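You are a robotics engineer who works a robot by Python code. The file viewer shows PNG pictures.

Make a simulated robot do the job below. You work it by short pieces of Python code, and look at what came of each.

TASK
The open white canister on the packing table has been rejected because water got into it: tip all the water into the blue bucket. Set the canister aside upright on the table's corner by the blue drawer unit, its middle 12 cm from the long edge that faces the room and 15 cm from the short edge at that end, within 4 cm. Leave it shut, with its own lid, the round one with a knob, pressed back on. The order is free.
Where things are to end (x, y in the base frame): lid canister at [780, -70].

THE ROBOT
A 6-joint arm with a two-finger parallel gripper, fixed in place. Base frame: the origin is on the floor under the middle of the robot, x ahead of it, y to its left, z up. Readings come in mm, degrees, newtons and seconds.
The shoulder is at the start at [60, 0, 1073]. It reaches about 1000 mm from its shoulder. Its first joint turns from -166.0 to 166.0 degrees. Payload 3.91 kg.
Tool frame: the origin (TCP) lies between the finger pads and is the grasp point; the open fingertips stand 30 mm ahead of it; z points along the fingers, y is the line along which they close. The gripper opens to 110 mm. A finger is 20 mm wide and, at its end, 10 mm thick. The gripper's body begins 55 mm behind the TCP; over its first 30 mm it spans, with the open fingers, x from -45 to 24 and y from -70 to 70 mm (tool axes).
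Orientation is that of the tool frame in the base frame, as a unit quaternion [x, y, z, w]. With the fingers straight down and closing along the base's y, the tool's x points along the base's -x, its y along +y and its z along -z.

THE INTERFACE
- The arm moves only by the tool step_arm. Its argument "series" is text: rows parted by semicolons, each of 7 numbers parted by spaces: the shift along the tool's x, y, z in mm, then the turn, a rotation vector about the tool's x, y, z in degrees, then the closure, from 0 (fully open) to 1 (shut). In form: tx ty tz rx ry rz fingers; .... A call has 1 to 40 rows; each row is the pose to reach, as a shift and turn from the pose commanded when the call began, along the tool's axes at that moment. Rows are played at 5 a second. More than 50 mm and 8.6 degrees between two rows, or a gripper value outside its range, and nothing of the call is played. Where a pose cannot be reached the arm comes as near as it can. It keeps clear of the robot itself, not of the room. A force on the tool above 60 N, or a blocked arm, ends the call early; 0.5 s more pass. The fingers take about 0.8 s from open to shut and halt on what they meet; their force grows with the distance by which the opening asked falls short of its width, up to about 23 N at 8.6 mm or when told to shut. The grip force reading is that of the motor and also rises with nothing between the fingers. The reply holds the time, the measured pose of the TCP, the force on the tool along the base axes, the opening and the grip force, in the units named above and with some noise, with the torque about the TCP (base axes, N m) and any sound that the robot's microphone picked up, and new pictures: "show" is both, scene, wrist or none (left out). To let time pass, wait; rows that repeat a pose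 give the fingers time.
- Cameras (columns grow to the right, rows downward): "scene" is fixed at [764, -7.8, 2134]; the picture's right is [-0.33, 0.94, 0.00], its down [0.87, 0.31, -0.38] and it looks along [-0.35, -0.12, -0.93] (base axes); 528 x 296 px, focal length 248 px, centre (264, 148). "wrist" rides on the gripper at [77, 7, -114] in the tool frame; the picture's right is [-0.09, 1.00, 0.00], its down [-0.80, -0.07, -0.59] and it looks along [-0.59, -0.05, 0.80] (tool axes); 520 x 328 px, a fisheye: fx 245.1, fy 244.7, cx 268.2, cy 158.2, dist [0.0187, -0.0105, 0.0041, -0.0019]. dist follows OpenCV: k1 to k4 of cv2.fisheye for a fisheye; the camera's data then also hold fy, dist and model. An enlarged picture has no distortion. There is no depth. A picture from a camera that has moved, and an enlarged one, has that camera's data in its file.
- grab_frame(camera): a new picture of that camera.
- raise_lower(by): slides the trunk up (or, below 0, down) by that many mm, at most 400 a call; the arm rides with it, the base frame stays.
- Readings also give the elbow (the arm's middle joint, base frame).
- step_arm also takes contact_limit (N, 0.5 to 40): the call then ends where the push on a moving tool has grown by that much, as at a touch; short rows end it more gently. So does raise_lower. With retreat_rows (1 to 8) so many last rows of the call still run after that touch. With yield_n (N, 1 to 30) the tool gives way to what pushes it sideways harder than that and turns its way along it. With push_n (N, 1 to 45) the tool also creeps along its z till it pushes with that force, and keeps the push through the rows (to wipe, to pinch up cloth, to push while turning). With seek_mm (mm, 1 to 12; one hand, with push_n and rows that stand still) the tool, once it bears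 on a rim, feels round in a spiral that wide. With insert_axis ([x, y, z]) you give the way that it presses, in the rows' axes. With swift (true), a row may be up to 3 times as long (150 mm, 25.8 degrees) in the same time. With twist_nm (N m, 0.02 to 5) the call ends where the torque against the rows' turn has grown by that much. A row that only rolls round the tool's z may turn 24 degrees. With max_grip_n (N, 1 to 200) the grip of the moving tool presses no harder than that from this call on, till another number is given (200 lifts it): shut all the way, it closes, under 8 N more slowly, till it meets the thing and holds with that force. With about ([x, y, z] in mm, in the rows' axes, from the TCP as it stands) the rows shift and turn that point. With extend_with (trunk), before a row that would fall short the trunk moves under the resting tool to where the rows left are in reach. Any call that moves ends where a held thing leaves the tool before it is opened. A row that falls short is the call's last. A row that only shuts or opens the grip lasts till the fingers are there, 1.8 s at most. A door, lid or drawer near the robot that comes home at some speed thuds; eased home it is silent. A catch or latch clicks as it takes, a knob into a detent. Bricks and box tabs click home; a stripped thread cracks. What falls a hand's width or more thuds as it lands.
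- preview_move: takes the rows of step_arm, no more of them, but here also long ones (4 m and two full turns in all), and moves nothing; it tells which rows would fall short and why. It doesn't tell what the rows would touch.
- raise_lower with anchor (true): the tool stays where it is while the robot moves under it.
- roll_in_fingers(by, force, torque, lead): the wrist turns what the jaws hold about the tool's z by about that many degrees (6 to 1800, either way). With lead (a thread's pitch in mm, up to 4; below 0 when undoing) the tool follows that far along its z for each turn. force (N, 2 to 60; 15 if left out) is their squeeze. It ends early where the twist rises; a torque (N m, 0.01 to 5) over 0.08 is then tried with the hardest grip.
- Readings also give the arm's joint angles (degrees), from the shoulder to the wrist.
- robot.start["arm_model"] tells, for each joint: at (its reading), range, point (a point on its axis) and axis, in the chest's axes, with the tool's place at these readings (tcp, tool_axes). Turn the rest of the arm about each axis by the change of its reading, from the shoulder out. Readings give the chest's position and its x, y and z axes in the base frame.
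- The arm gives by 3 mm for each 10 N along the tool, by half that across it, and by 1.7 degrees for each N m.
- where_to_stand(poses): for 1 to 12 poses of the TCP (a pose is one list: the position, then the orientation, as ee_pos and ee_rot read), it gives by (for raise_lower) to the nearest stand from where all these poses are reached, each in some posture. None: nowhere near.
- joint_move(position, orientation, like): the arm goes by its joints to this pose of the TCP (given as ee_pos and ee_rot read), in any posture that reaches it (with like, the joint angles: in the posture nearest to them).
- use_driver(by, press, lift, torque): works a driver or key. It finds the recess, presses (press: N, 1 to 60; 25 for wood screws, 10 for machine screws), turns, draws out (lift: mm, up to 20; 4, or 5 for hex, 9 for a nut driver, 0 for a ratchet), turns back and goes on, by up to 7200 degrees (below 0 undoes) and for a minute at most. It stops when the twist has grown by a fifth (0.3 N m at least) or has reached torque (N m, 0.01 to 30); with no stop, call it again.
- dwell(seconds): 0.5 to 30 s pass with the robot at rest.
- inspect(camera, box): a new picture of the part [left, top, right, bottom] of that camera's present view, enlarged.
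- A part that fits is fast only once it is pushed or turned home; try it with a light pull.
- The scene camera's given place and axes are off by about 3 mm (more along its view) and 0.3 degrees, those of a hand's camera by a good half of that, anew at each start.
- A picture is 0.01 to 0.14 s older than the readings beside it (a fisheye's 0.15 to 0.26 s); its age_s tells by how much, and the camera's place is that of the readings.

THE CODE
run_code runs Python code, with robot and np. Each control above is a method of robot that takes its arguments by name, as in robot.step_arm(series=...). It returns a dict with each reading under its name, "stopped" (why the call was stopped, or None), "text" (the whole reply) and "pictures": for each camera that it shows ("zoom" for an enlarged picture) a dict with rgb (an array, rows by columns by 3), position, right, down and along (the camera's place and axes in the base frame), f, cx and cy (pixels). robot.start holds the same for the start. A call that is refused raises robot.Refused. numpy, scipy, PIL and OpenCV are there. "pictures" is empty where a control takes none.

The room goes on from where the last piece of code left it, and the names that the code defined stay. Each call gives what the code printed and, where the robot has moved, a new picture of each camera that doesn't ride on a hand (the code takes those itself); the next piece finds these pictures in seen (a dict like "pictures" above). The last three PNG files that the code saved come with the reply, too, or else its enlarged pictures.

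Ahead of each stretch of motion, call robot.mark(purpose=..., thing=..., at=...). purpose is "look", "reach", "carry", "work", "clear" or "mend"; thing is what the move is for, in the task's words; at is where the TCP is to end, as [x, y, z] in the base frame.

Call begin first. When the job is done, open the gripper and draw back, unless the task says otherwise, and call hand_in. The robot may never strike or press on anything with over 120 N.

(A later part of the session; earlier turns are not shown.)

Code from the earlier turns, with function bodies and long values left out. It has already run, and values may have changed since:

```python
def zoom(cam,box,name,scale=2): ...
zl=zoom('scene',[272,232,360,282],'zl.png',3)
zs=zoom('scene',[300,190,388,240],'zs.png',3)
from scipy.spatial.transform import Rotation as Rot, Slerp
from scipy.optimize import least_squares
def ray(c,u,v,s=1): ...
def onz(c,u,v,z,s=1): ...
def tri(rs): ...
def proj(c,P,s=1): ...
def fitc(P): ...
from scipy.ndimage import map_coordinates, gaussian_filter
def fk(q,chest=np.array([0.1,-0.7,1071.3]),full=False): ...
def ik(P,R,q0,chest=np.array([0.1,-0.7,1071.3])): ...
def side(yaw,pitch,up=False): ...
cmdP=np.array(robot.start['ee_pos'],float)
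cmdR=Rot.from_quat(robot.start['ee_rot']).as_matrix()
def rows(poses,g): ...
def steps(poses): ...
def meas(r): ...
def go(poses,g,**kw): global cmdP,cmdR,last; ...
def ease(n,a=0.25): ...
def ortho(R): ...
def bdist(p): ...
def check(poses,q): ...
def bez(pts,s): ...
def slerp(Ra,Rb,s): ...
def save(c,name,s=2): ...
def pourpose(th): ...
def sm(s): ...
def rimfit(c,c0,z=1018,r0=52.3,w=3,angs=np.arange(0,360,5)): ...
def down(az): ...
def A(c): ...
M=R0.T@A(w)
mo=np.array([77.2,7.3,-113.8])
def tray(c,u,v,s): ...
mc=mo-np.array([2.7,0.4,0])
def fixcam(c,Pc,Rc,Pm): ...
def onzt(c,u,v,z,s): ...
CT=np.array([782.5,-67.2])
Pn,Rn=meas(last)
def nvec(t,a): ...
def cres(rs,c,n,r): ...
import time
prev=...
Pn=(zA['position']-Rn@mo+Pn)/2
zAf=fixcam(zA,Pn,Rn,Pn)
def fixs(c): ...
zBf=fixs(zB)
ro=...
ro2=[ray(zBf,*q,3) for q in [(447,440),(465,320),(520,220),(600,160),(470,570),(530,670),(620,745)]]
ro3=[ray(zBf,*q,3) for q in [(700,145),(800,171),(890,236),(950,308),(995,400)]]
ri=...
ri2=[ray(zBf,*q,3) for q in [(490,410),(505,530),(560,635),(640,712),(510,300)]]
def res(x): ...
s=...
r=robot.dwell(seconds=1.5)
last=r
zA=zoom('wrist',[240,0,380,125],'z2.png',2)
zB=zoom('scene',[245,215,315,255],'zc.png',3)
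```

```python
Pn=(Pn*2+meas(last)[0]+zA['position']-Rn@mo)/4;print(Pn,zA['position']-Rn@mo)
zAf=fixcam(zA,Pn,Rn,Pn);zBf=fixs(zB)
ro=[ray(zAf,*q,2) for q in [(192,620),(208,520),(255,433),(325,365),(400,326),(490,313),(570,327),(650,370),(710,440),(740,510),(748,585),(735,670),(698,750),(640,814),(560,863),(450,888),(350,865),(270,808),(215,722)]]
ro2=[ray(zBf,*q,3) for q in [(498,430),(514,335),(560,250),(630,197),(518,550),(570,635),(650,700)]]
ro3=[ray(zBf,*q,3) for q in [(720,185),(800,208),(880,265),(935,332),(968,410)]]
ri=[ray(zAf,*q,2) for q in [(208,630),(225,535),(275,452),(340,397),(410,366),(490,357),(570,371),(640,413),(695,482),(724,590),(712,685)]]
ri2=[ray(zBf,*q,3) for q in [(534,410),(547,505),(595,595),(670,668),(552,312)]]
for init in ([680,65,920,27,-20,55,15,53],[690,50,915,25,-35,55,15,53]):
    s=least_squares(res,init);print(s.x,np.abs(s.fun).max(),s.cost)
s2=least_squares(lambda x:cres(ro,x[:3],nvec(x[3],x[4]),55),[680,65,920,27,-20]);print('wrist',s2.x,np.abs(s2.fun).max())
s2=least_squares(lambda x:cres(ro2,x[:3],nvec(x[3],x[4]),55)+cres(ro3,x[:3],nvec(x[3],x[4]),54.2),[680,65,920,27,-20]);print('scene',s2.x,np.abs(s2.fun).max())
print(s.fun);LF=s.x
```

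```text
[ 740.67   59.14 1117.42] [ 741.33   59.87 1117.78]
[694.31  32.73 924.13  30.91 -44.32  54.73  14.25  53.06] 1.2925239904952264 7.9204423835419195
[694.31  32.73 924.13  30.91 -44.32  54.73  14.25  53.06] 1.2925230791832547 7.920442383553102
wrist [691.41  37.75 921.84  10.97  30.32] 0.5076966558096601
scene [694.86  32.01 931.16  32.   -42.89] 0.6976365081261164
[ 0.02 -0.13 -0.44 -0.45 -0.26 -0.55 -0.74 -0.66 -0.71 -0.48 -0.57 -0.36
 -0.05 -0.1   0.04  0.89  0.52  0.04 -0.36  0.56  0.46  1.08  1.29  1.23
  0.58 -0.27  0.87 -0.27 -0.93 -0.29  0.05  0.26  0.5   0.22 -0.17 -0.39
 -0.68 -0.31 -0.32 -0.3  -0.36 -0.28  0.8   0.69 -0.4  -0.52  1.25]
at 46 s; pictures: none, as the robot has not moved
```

```python
print('marker',onz(zs,202,183,889,3),onz(zs,287,688,889,3))
print('tray',onz(zl,486,588,900,3),onz(zl,183,752,900,3))
def edgeR(yaw,pitch,roll):
    R=side(yaw,pitch,True);return R@Rot.from_rotvec([0,0,np.radians(roll)]).as_matrix()
LC=np.array([694.3,32.5,923.5]);LT,LA=31,-44
d=np.array([np.cos(np.radians(LA)),np.sin(np.radians(LA)),0]);Z=np.array([0,0,1.])
u=np.cos(np.radians(LT))*d-np.sin(np.radians(LT))*Z
H=LC-54.7*u
Re=edgeR(LA,45,90);ze=Re[:,2];m=-Re[:,1]
print(H,Re[:,0],m)
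Pe=H-9.5*m+15*ze;Pe0=Pe-62*ze
path=[(bez([cmdP,Pe0-ze*70,Pe0],s),slerp(cmdR,Re,s)) for s in ease(15,0.3)]
print(steps(path));check(path+[(Pe,Re)],last['joint angles'])
print(robot.preview_move(series=rows(path+[(Pe,Re)],0.6))['text'])
Pf=np.array([640,85,985.])
flip=[(bez([Pe,Pe+[-25,20,90],Pf+[0,0,30],Pf],s),edgeR(LA+(-20-LA)*e,45-30*e,90-180*e)) for s,e in zip(ease(34,0.2),np.r_[np.zeros(5),ease(29,0.2)])]
check(flip,ik(Pe,Re,[-18,50,0,90,-80,40,0])[0])
```

```text
marker [476.7  139.06 889.  ] [600.07 196.48 889.  ]
tray [778.3 163.4 900. ] [839.28 102.15 900.  ]
[660.57  65.07 951.67] [-0.69 -0.72  0.  ] [ 0.51 -0.49  0.71]
(np.float64(24.031626719713824), np.float64(7.607073460848188))
[ 735.68   60.42 1114.36] [ -10.66   52.83   37.43   -0.08   88.96 -113.46] e0.0 fore 398 hand 370 wristz 1319
[ 724.01   65.95 1106.89] [ -11.52   50.14   43.77   -0.76   83.35 -109.34] e0.0 fore 401 hand 367 wristz 1312
[ 707.42   73.7  1095.73] [ -12.91   46.76   52.14   -2.19   75.5  -102.7 ] e0.0 fore 405 hand 364 wristz 1300
[ 689.14   82.   1082.52] [-14.71  43.57  60.84  -4.68  66.8  -93.83] e0.0 fore 409 hand 364 wristz 1284
[ 672.17   89.41 1068.99] [-16.71  41.09  68.76  -8.47  58.49 -83.22] e0.0 fore 411 hand 353 wristz 1268
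[ 657.75   95.34 1056.  ] [-18.7   39.47  75.64 -13.73  51.16 -71.06] e0.0 fore 413 hand 342 wristz 1251
[ 645.94   99.77 1043.58] [-20.57  38.62  81.65 -20.74  44.99 -57.11] e0.0 fore 415 hand 335 wristz 1234
[ 636.74  102.7  1031.75] [-22.15  38.49  86.84 -29.58  40.27 -41.32] e0.0 fore 417 hand 332 wristz 1216
[ 630.14  104.13 1020.5 ] [-23.3   39.01  91.12 -39.78  37.34 -24.27] e0.0 fore 419 hand 336 wristz 1199
[ 626.15  104.06 1009.82] [-24.02  40.07  94.28 -50.1   36.41  -7.22] e0.0 fore 420 hand 342 wristz 1181
[624.76 102.49 999.75] [-24.45  41.6   96.18 -59.02  37.34   8.3 ] e0.0 fore 421 hand 351 wristz 1163
[625.82  99.67 990.84] [-24.71  43.39  96.87 -65.33  39.48  20.77] e0.0 fore 422 hand 361 wristz 1147
[628.36  96.4  983.95] [-24.84  45.06  96.72 -68.96  41.83  29.41] e0.0 fore 422 hand 369 wristz 1134
[630.83  93.81 979.64] [-24.89  46.24  96.31 -70.68  43.54  34.36] e0.0 fore 423 hand 375 wristz 1126
[631.83  92.82 978.19] [-24.89  46.66  96.12 -71.17  44.15  35.96] e0.0 fore 423 hand 377 wristz 1123
[663.37  62.37 934.35] [-19.58  52.9   93.25 -78.17  40.29  39.56] e0.0 fore 394 hand 364 wristz 1079
every row is in reach
[663.07  62.61 935.43] [-19.63  52.76  93.28 -78.01  40.34  39.42] e0.0 fore 395 hand 364 wristz 1080
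[662.21  63.3  938.53] [-19.79  52.38  93.37 -77.57  40.48  39.01] e0.0 fore 396 hand 363 wristz 1083
[660.87  64.38 943.32] [-20.03  51.79  93.5  -76.88  40.72  38.37] e0.0 fore 397 hand 363 wristz 1088
[659.19  65.75 949.36] [-20.34  51.05  93.65 -76.02  41.03  37.56] e0.0 fore 399 hand 363 wristz 1094
[657.3   67.31 956.09] [-20.69  50.24  93.8  -75.04  41.4   36.64] e0.0 fore 401 hand 363 wristz 1101
[655.36  68.93 962.97] [-21.03  49.41  94.04 -74.48  41.77  35.  ] e0.0 fore 404 hand 362 wristz 1107
[653.5   70.52 969.54] [-21.31  48.63  94.49 -74.77  42.08  32.05] e0.0 fore 405 hand 359 wristz 1113
[651.78  72.01 975.52] [-21.52  47.92  95.11 -75.85  42.31  27.97] e0.0 fore 406 hand 355 wristz 1117
[650.22  73.4  980.9 ] [-21.65  47.3   95.87 -77.58  42.49  23.01] e0.0 fore 407 hand 351 wristz 1120
[648.8   74.68 985.7 ] [-21.72  46.75  96.72 -79.79  42.63  17.48] e0.0 fore 407 hand 348 wristz 1121
[647.51  75.87 989.94] [-21.73  46.27  97.6  -82.26  42.78  11.72] e0.0 fore 407 hand 348 wristz 1122
[646.36  76.97 993.64] [-21.69  45.87  98.46 -84.84  42.93   6.01] e0.0 fore 406 hand 349 wristz 1123
[645.33  77.98 996.82] [-21.61  45.54  99.29 -87.49  43.11   0.38] e0.0 fore 405 hand 352 wristz 1123
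[644.42  78.9  999.49] [-21.49  45.27 100.09 -90.22  43.31  -5.19] e0.0 fore 404 hand 357 wristz 1122
[ 643.61   79.74 1001.68] [-21.32  45.07 100.87 -93.02  43.56 -10.69] e0.0 fore 403 hand 364 wristz 1121
[ 642.91   80.5  1003.4 ] [-21.11  44.94 101.62 -95.88  43.85 -16.13] e0.0 fore 402 hand 369 wristz 1119
[ 642.31   81.19 1004.68] [-20.87  44.88 102.34 -98.79  44.19 -21.52] e0.0 fore 400 hand 366 wristz 1116
[ 641.79   81.81 1005.54] [ -20.58   44.88  103.03 -101.74   44.6   -26.87] e0.0 fore 399 hand 363 wristz 1114
[ 641.35   82.36 1005.98] [ -20.27   44.95  103.68 -104.73   45.08  -32.19] e0.0 fore 397 hand 363 wristz 1110
[ 640.99   82.84 1006.04] [ -19.92   45.09  104.3  -107.73   45.63  -37.49] e0.0 fore 395 hand 363 wristz 1107
[ 640.7    83.27 1005.73] [ -19.54   45.29  104.88 -110.73   46.27  -42.78] e0.0 fore 392 hand 366 wristz 1103
[ 640.47   83.63 1005.07] [ -19.14   45.55  105.42 -113.72   46.99  -48.08] e0.0 fore 390 hand 362 wristz 1098
[ 640.29   83.95 1004.08] [ -18.72   45.88  105.92 -116.69   47.8   -53.4 ] e0.0 fore 388 hand 357 wristz 1093
[ 640.16   84.22 1002.78] [ -18.28   46.27  106.39 -119.62   48.7   -58.74] e0.0 fore 385 hand 354 wristz 1088
[ 640.07   84.44 1001.19] [ -17.82   46.73  106.81 -122.51   49.7   -64.13] e0.0 fore 382 hand 352 wristz 1082
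[640.02  84.61 999.32] [ -17.35   47.24  107.2  -125.34   50.79  -69.56] e0.0 fore 379 hand 352 wristz 1077
[639.99  84.75 997.21] [ -16.87   47.82  107.55 -128.1    51.98  -75.05] e0.0 fore 376 hand 353 wristz 1070
[639.98  84.86 994.87] [ -16.37   48.45  107.86 -130.79   53.26  -80.61] e0.0 fore 373 hand 356 wristz 1064
[639.98  84.93 992.43] [ -15.88   49.13  108.13 -133.39   54.61  -86.21] e0.0 fore 370 hand 360 wristz 1058
[639.99  84.97 990.08] [ -15.41   49.79  108.35 -135.75   55.95  -91.56] e0.0 fore 367 hand 364 wristz 1051
[640.    84.99 988.  ] [ -14.99   50.39  108.52 -137.72   57.15  -96.25] e0.0 fore 364 hand 369 wristz 1046
[640.    85.   986.38] [ -14.67   50.87  108.63 -139.21   58.11  -99.9 ] e0.0 fore 362 hand 373 wristz 1042
[640.    85.   985.35] [ -14.47   51.18  108.7  -140.13   58.72 -102.22] e0.0 fore 361 hand 375 wristz 1039
[640.  85. 985.] [ -14.4    51.29  108.72 -140.44   58.93 -103.  ] e0.0 fore 361 hand 376 wristz 1038
at 46 s; pictures: scene
```

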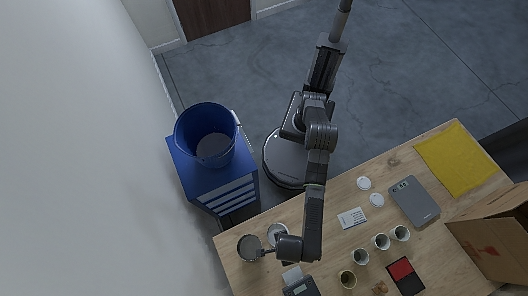

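```python
robot.mark(purpose='mend',thing='lid with the knob',at=Pe.round().tolist())
r=go(path,list(np.interp(np.arange(15),[0,6],[0.95,1-42/110])))
w12=robot.grab_frame(camera='wrist')['pictures']['wrist'];save(w12,'w.png',2)
z12=zoom('wrist',[190,0,340,150],'z2.png',2)
zB2=zoom('scene',[245,210,325,255],'zc.png',3)
```

```text
time_s: 49.4
ee_pos: [634.3, 94.5, 978.3]
ee_rot: [-0.361, 0.849, -0.354, 0.151]
wrist_force: [-0.4, -0.3, 0.9]
wrist_torque: [-0.03, 0.0, 0.0]
grip_width: 42.1
grip_force: 0.1
joint angles: [-24.9, 46.7, 0.0, 96.2, -71.6, 44.2, 36.5]
elbow: [310.6, 117.0, 1401.3]
joints allow a turn about the tool's z of: [130.0, -200.0]
trunk travel left (down, up): [-488.0, 52.0]
chest position: [1.0, 0.8, 1072.6]
chest axes: [[1.0, 0.0, -0.0012], [0.0, 1.0, -0.0007], [0.0012, 0.0007, 1.0]]
stopped None err [2.47 1.68 0.11] [-0.17, -0.24, 0.09]
at 49 s; pictures: scene, w.png, z2.png, zc.png
```

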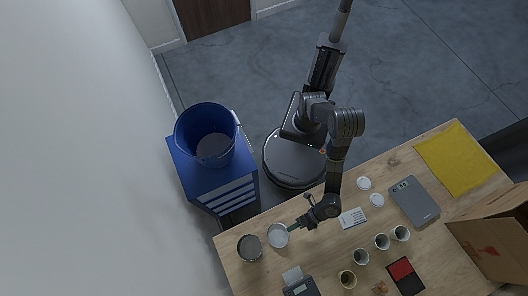

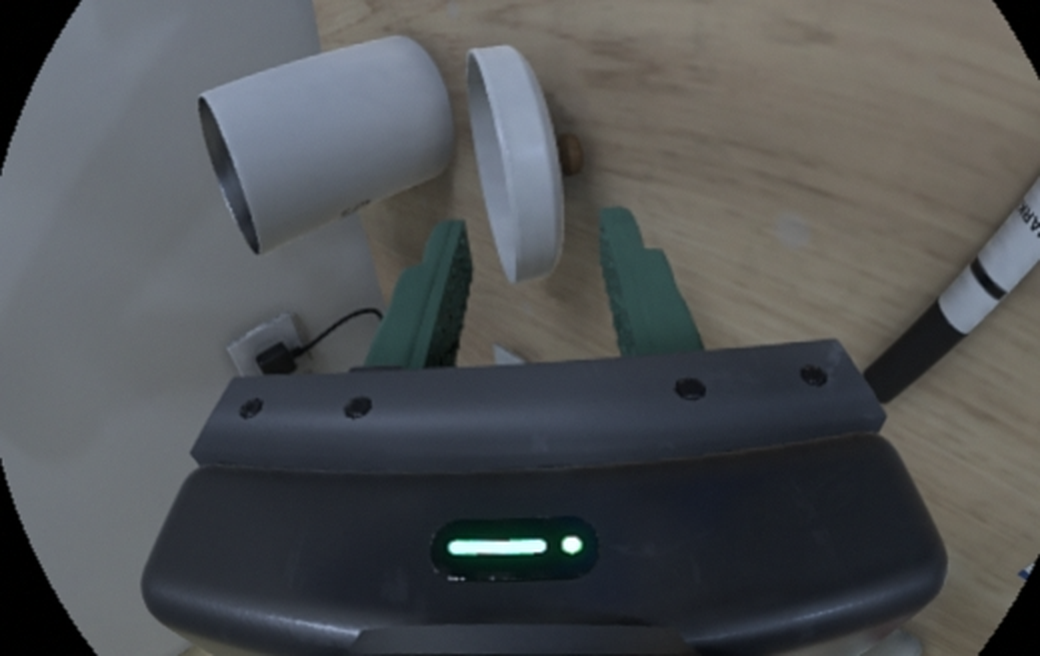

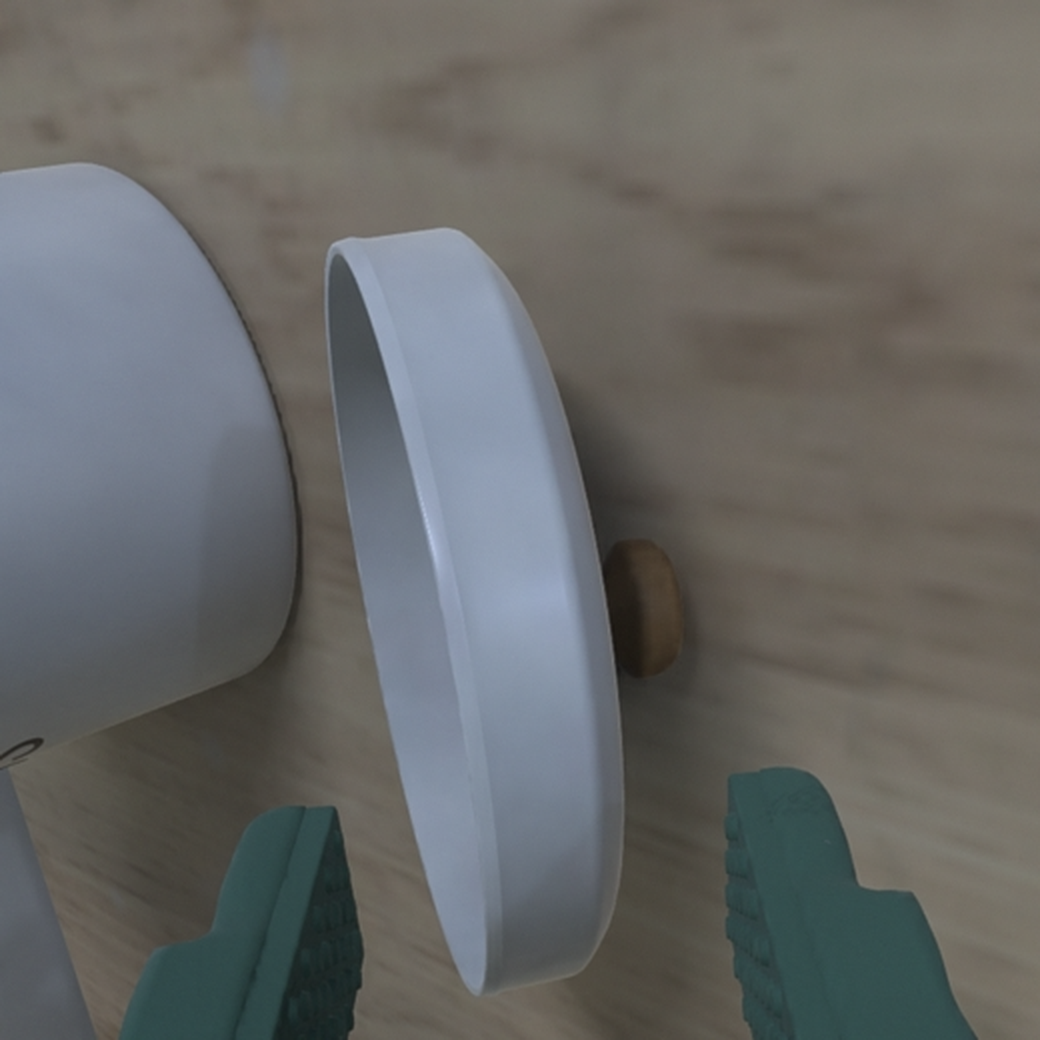

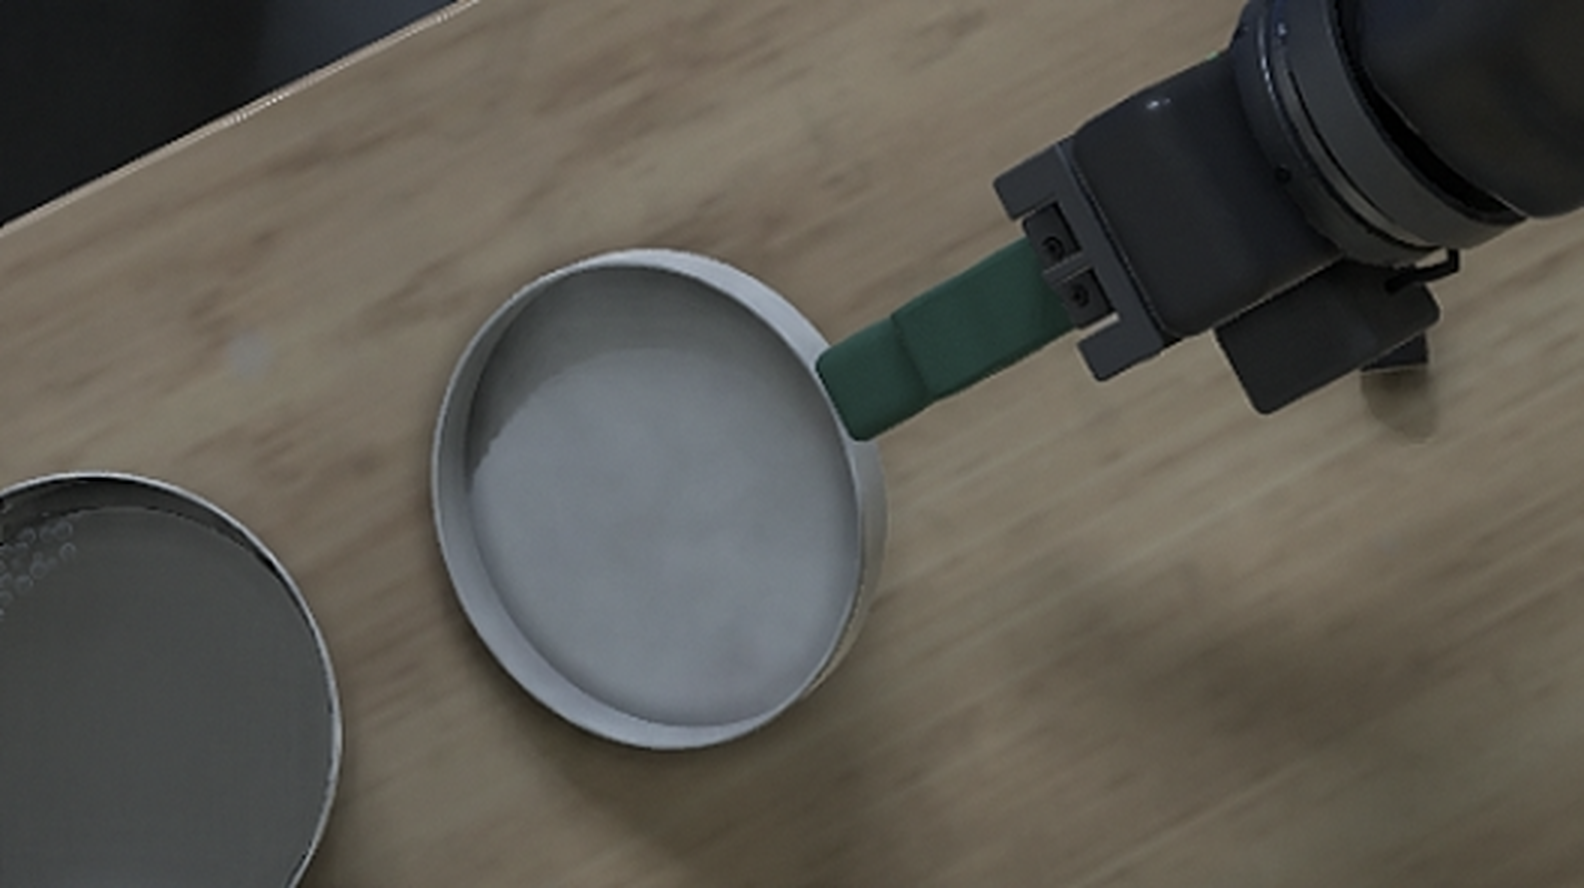

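```python
def tr(c,u,v,s):
    o,d=ray(c,u,v,s);return mc,M@A(c).T@d
def circ(c,n,r,N=720):
    a=np.cross(n,[1,0.01,0.02]);a/=np.linalg.norm(a);b=np.cross(n,a);t=np.linspace(0,2*np.pi,N)
    return c+r*(np.outer(np.cos(t),a)+np.outer(np.sin(t),b))
def rres(rs,c,n,r):
    C=circ(c,n,r,6000)
    return [np.linalg.norm(np.cross(C-o,d),axis=1).min() for o,d in rs]
Pq=(cmdP+meas(last)[0]+z12['position']-cmdR@mo)/3;print(Pq-cmdP)
z12f=fixcam(z12,cmdP,cmdR,meas(last)[0])
r1=[ray(z12f,*q,2) for q in [(337,243),(326,290),(336,420),(367,620),(403,810),(450,945),(480,992),(490,930),(481,780),(447,580),(410,430),(370,300)]]
r2=[ray(fixs(zB2),*q,3) for q in [(433,480),(455,375),(520,295),(630,263),(740,297),(810,372),(860,520),(845,640),(770,722),(670,748),(560,710),(470,610)]]
s=least_squares(lambda x:rres(r1+r2,x[:3],nvec(x[3],x[4]),x[5]),[*LC,31,-44,54.5],diff_step=1e-3);print(s.x,s.fun)
c_t=cmdR.T@(s.x[:3]-Pq);n_t=cmdR.T@nvec(*s.x[3:5]);print(c_t,n_t)
C=circ(c_t,n_t,s.x[5]);print('near',C[np.argmin(C[:,2])])
print('knob',tri([tr(z12,645,608,2),(c_t,n_t)]), (tri([tr(z12,645,608,2),(c_t,n_t)])[0]-c_t)@n_t)
```

```text
[ 1.15  1.03 -0.2 ]
[693.51  32.77 921.54  30.76 -43.61  54.72] [0.36 0.23 0.04 0.14 0.8  0.43 0.77 0.13 0.45 0.36 0.04 0.18 0.44 0.32
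 0.13 0.35 0.05 0.81 0.52 1.38 0.62 0.06 0.69 0.6 ]
[  1.9  -20.88 100.71] [-0.   -0.97 -0.25]
near [ 2.11 -7.42 47.67]
knob (array([  2.26,  17.12, 110.46]), [0.24752579106079095, 0.24905438538059216]) -39.224177961322646
at 49 s; pictures: none, as the robot has not moved
```

```python
Pe=cmdP+cmdR@np.array([2,1,62.]);P0=cmdP.copy()
robot.mark(purpose='mend',thing='lid with the knob',at=Pe.round().tolist())
path=[(P0+(Pe-P0)*s,Re) for s in ease(8,0.45)]
r=go(path+[path[-1]]*3,[1-42/110]*8+[1-32/110,1-22/110,1])
w13=robot.grab_frame(camera='wrist')['pictures']['wrist'];save(w13,'w.png',2)
z13=zoom('wrist',[165,0,375,200],'z2.png',2)
zB3=zoom('scene',[245,210,325,255],'zc.png',3)
```

```text
time_s: 52.5
ee_pos: [662.7, 62.7, 935.6]
ee_rot: [-0.361, 0.85, -0.354, 0.149]
wrist_force: [-0.2, -0.8, 0.6]
mean force: [-0.44, 0.39, 0.05]
wrist_torque: [0.02, 0.01, 0.0]
grip_width: 14.0
grip_force: 22.9
joint angles: [-19.6, 52.7, 0.0, 93.7, -78.6, 40.4, 40.1]
elbow: [352.7, 104.2, 1371.9]
joints allow a turn about the tool's z of: [130.0, -210.0]
trunk travel left (down, up): [-488.0, 52.0]
chest position: [1.3, 0.7, 1072.6]
chest axes: [[1.0, 0.0, -0.0015], [0.0, 1.0, -0.0006], [0.0015, 0.0006, 1.0]]
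stopped None err [1.23 1.28 1.96] [-0.21, -0.03, -0.03]
at 53 s; pictures: scene, w.png, z2.png, zc.png
```

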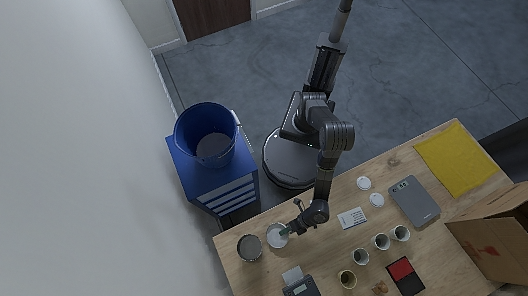

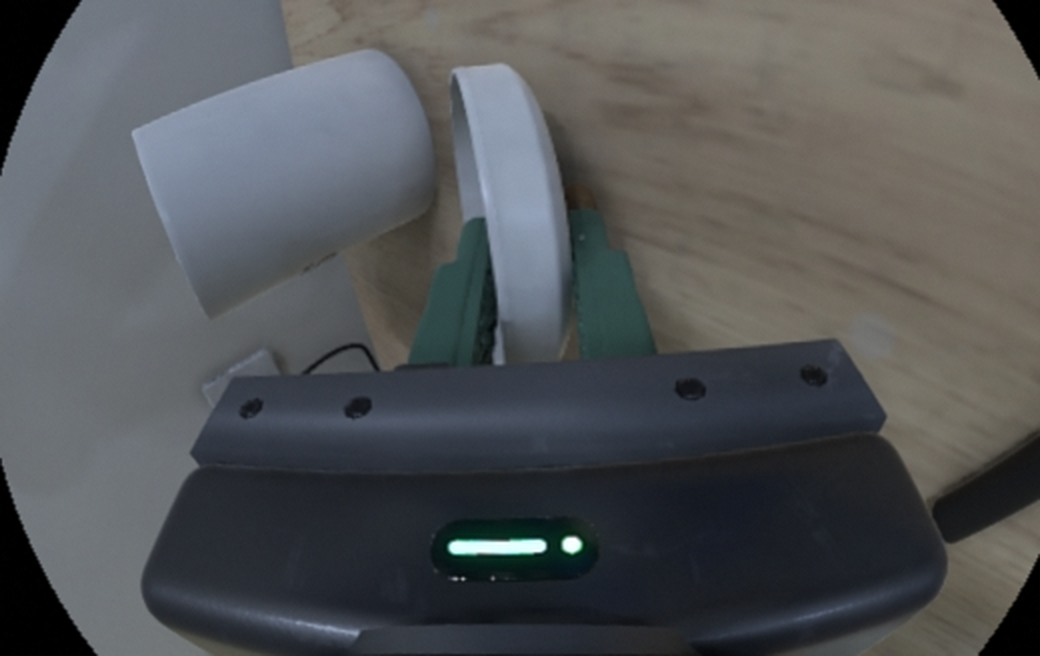

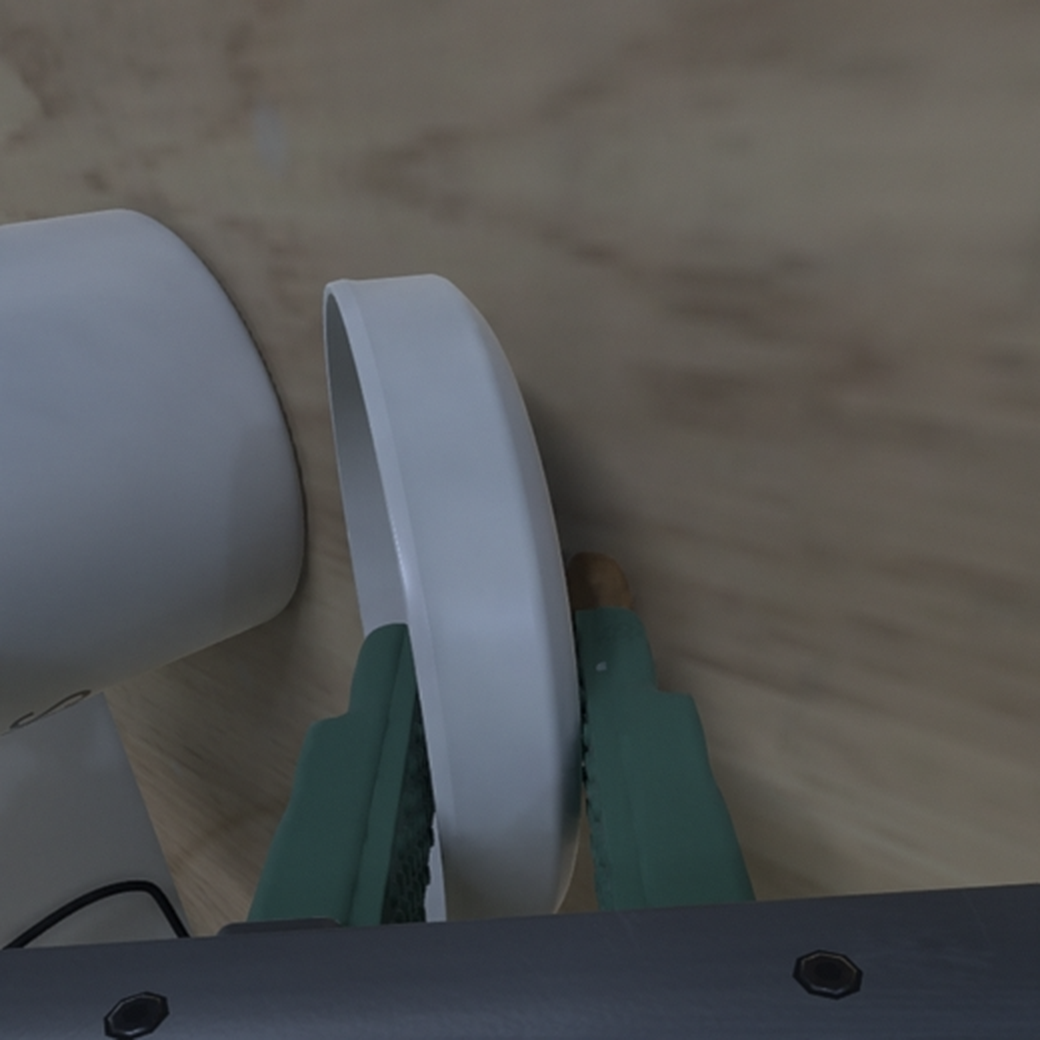

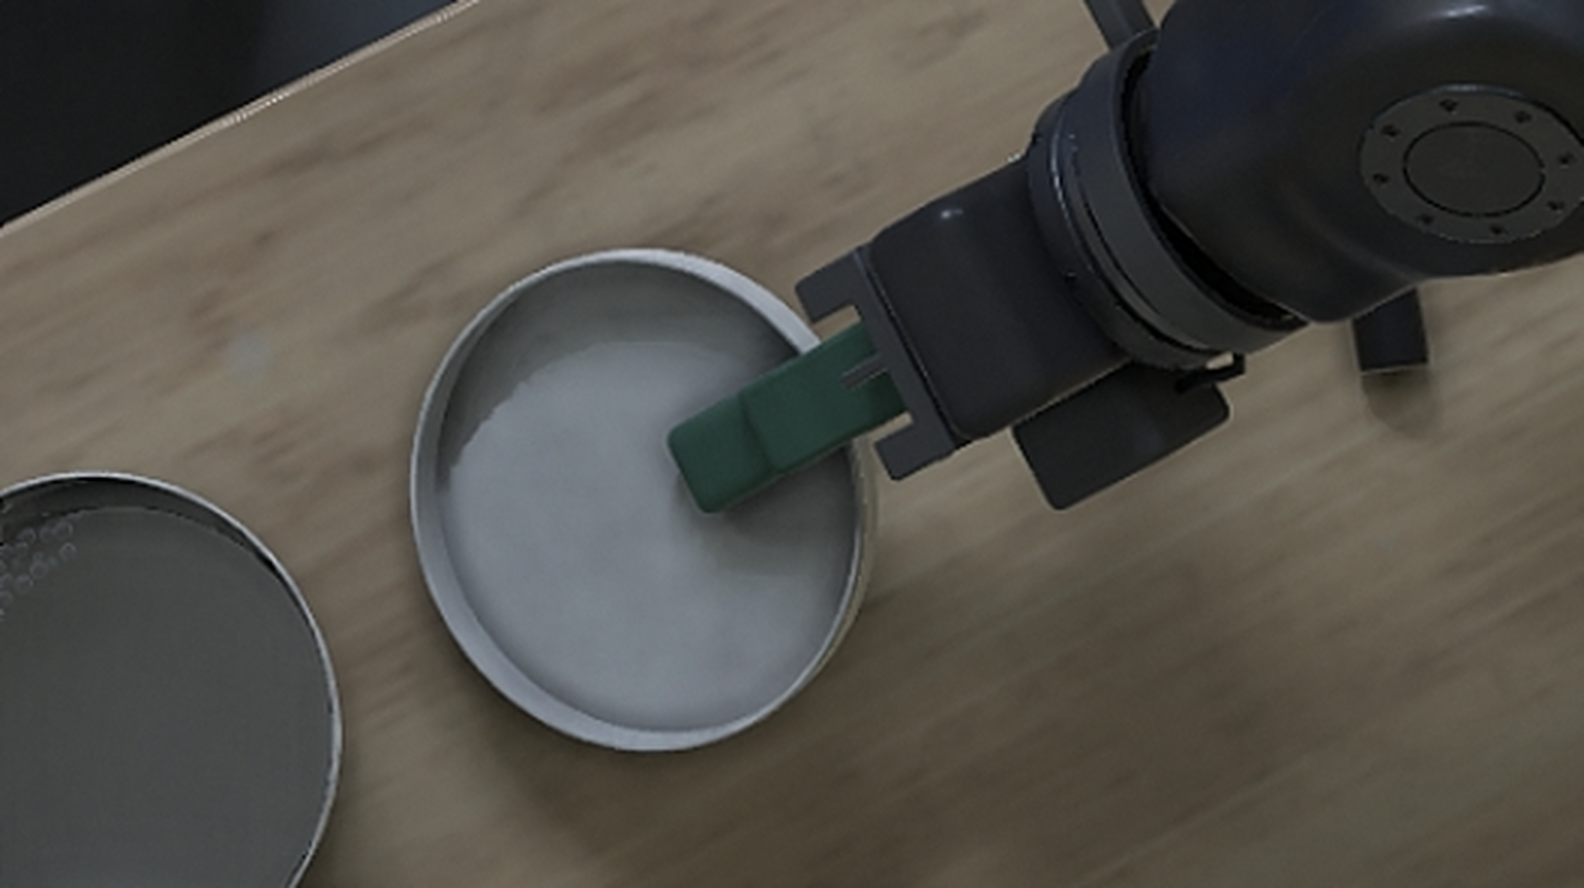

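```python
Pq=(cmdP+meas(last)[0]+z13['position']-cmdR@mo)/3;print(Pq-cmdP)
z13f=fixcam(z13,cmdP,cmdR,meas(last)[0])
r1=[ray(z13f,*q,2) for q in [(332,285),(323,330),(335,460),(360,625),(440,850),(432,760),(405,590),(375,440),(350,325)]]
r2=[ray(fixs(zB3),*q,3) for q in [(411,485),(437,375),(505,291),(620,256),(730,283),(800,350),(860,520),(838,635),(770,714),(660,751),(545,717),(450,617)]]
s=least_squares(lambda x:rres(r1+r2,x[:3],nvec(x[3],x[4]),54.7),[*LC,25,-44],diff_step=1e-3);print(s.x,s.fun)
c_t=cmdR.T@(s.x[:3]-Pq);n_t=cmdR.T@nvec(*s.x[3:5]);print(c_t,n_t,np.degrees(np.arcsin(-n_t[2])))
def lidpts(c,n): return np.vstack([circ(c,n,55,90),circ(c-n*19,n,54,90),circ(c-n*44,n,10.5,20)])
LP=lidpts(c_t,n_t)
HP=np.array([(x,y,z) for x in(-22,24) for y in(-58,58) for z in (-55,-100)]+[(-45,y,z) for y in (-22,22) for z in(-70,-115)]+[(100,y,-114) for y in (-10,25)]+[(x,y,30) for x in(-10,10) for y in(-17,17)],float)
FY=-20
flip=[]
es=np.r_[np.zeros(4),ease(30,0.2)];ss=ease(34,0.25)
for i,(s_,e) in enumerate(zip(ss,es)):
    R=edgeR(LA+(FY-LA)*e,45-31*(1-(1-e)**1.6),90-180*e)
    xy=Pe[:2]+(np.array([650,88])-Pe[:2])*(1-(1-s_)**2)
    z=np.interp(sm(min(1,(i+1)/11)),[0,1],[Pe[2],975])-sm(np.clip((i-16)/17,0,1))*19
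    flip.append((np.r_[xy,z],R))
for P,R in flip:
    W=P+LP@R.T;Hh=P+HP@R.T
    print(P,'lid low %.0f hand low %.0f canister %.0f'%(W[:,2].min()-880,Hh[:,2].min()-880,np.hypot(*(W[:,:2]-CT).T).min()-53))
print(steps(flip),robot.preview_move(series=rows(flip,1))['text'])
```

```text
[0.53 0.97 1.1 ]
[693.73  30.01 920.61  29.91 -47.36] [0.76 1.04 1.08 0.69 1.41 0.93 0.65 0.34 0.6  3.12 1.87 1.11 0.36 1.88
 1.65 2.29 2.52 1.36 1.   0.97 1.86]
[  1.25 -22.05  42.04] [ 0.03 -0.96 -0.26] 15.127804283165029
[661.39  61.6  934.6 ] lid low -3 hand low 21 canister 31
[661.17  62.12 937.25] lid low -0 hand low 24 canister 31
[660.81  62.96 941.19] lid low 4 hand low 28 canister 32
[660.33  64.06 946.07] lid low 9 hand low 33 canister 33
[659.76  65.38 951.51] lid low 14 hand low 38 canister 35
[659.13  66.86 957.13] lid low 20 hand low 44 canister 35
[658.45  68.41 962.57] lid low 26 hand low 49 canister 36
[657.77  69.99 967.45] lid low 32 hand low 53 canister 37
[657.11  71.53 971.4 ] lid low 37 hand low 57 canister 38
[656.48  73.   974.04] lid low 40 hand low 60 canister 39
[655.87  74.4  975.  ] lid low 39 hand low 61 canister 41
[655.3   75.73 975.  ] lid low 36 hand low 62 canister 43
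[654.75  77.   975.  ] lid low 34 hand low 63 canister 46
[654.23  78.19 975.  ] lid low 31 hand low 64 canister 48
[653.75  79.32 975.  ] lid low 28 hand low 66 canister 50
[653.29  80.37 975.  ] lid low 26 hand low 67 canister 54
[652.86  81.36 975.  ] lid low 25 hand low 69 canister 58
[652.47  82.28 974.81] lid low 23 hand low 71 canister 62
[652.1   83.14 974.27] lid low 22 hand low 73 canister 67
[651.76  83.92 973.43] lid low 21 hand low 71 canister 71
[651.45  84.63 972.34] lid low 18 hand low 68 canister 75
[651.17  85.28 971.04] lid low 16 hand low 66 canister 78
[650.93  85.86 969.57] lid low 15 hand low 64 canister 79
[650.71  86.36 967.99] lid low 14 hand low 57 canister 79
[650.52  86.8  966.34] lid low 13 hand low 50 canister 78
[650.36  87.17 964.66] lid low 13 hand low 45 canister 76
[650.23  87.47 963.01] lid low 14 hand low 40 canister 74
[650.13  87.69 961.43] lid low 15 hand low 37 canister 72
[650.07  87.84 959.96] lid low 17 hand low 34 canister 70
[650.03  87.93 958.66] lid low 18 hand low 33 canister 68
[650.01  87.98 957.57] lid low 18 hand low 32 canister 67
[650.    88.   956.73] lid low 18 hand low 33 canister 66
[650.    88.   956.19] lid low 18 hand low 33 canister 65
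[650.  88. 956.] lid low 18 hand low 33 canister 65
(np.float64(5.848625865173014), np.float64(7.815279697957527)) would fall short: row 31, 32, 33, 34 (row 31: joint 6 at its end (1 is at the shoulder); short by 2.0 mm and 88.0 degrees; another posture of the arm reaches the last pose; with extend_with the robot looks for a place from which the rows are in reach)
at 53 s; pictures: scene
```

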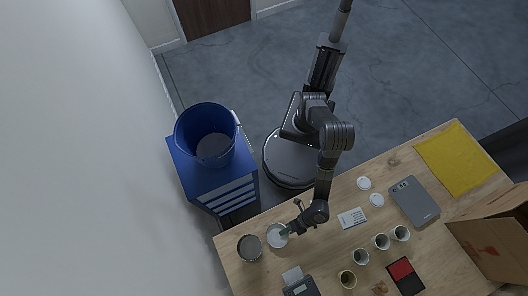

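```python
def rows(poses,g):
    out=[];gs=g if hasattr(g,'__len__') else [g]*len(poses);pr=np.zeros(3)
    for (P,R),gg in zip(poses,gs):
        t=cmdR.T@(P-cmdP);r=np.degrees(Rot.from_matrix(cmdR.T@R).as_rotvec());n=np.linalg.norm(r)
        if n>90:
            r2=r*(1-360/n)
            if np.linalg.norm(r2-pr)<np.linalg.norm(r-pr): r=r2
        pr=r
        out.append(' '.join('%.3f'%x for x in (*t,*r,gg)))
    return '; '.join(out)
s=least_squares(lambda x:rres(r2,x[:3],nvec(x[3],x[4]),54.7)+[(x[2]-925)*0.3],[*LC,25,-44],diff_step=1e-3);print(s.x,s.fun)
c_t=cmdR.T@(s.x[:3]-Pq);n_t=cmdR.T@nvec(*s.x[3:5]);print(c_t,n_t,np.degrees(np.arcsin(-n_t[2])))
LP=lidpts(c_t,n_t)
flip=[]
for i,(s_,e) in enumerate(zip(ss,es)):
    R=edgeR(LA+(FY-LA)*e,45-33*(1-(1-e)**1.6),90-180*e)
    xy=Pe[:2]+(np.array([650,88])-Pe[:2])*(1-(1-s_)**2)
    z=np.interp(sm(min(1,(i+1)/12)),[0,1],[Pe[2],980])-sm(np.clip((i-18)/15,0,1))*15
    flip.append((np.r_[xy,z],R))
print([round((P+LP@R.T)[:,2].min()-880) for P,R in flip])
print(steps(flip),robot.preview_move(series=rows(flip,1))['text'])
```

```text
[694.08  30.19 926.54  23.9  -39.47] [0.56 0.23 0.69 0.25 0.74 0.51 0.4  0.73 0.71 0.78 0.15 0.52 0.46]
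[  0.88 -26.33  37.94] [-0.03 -0.93 -0.36] 21.157580644562987
[2, 4, 8, 13, 19, 25, 31, 38, 44, 49, 49, 47, 43, 40, 37, 35, 33, 31, 30, 29, 26, 24, 23, 22, 21, 21, 21, 22, 22, 23, 23, 22, 21, 21]
(np.float64(5.986682961958335), np.float64(7.834757647026136)) every row is in reach
at 53 s; pictures: scene
```

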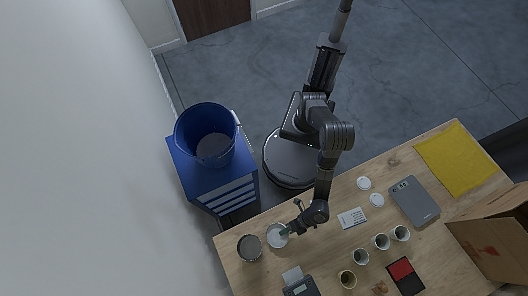

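```python
robot.mark(purpose='mend',thing='lid with the knob',at=flip[-1][0].round().tolist())
r=go(flip,1)
w14=robot.grab_frame(camera='wrist')['pictures']['wrist'];save(w14,'w.png',2)
z14=zoom('wrist',[165,0,375,200],'z2.png',2)
zB4=zoom('scene',[245,210,325,255],'zc.png',3)
```

```text
time_s: 59.9
ee_pos: [650.7, 88.9, 965.2]
ee_rot: [0.638, 0.445, 0.362, 0.514]
wrist_force: [0.3, -0.4, -0.1]
wrist_torque: [0.01, 0.02, 0.03]
grip_width: 13.9
grip_force: 22.3
joint angles: [-14.6, 55.9, 0.0, 106.5, -141.7, 63.9, -100.8]
elbow: [376.7, 83.2, 1354.2]
joints allow a turn about the tool's z of: [270.0, -70.0]
trunk travel left (down, up): [-488.0, 52.0]
chest position: [1.2, 0.6, 1072.6]
chest axes: [[1.0, 0.0, -0.0014], [0.0, 1.0, -0.0005], [0.0014, 0.0005, 1.0]]
stopped None err [0.7 0.9 0.2] [0.28, 0.01, -0.0]
at 60 s; pictures: scene, w.png, z2.png, zc.png
```

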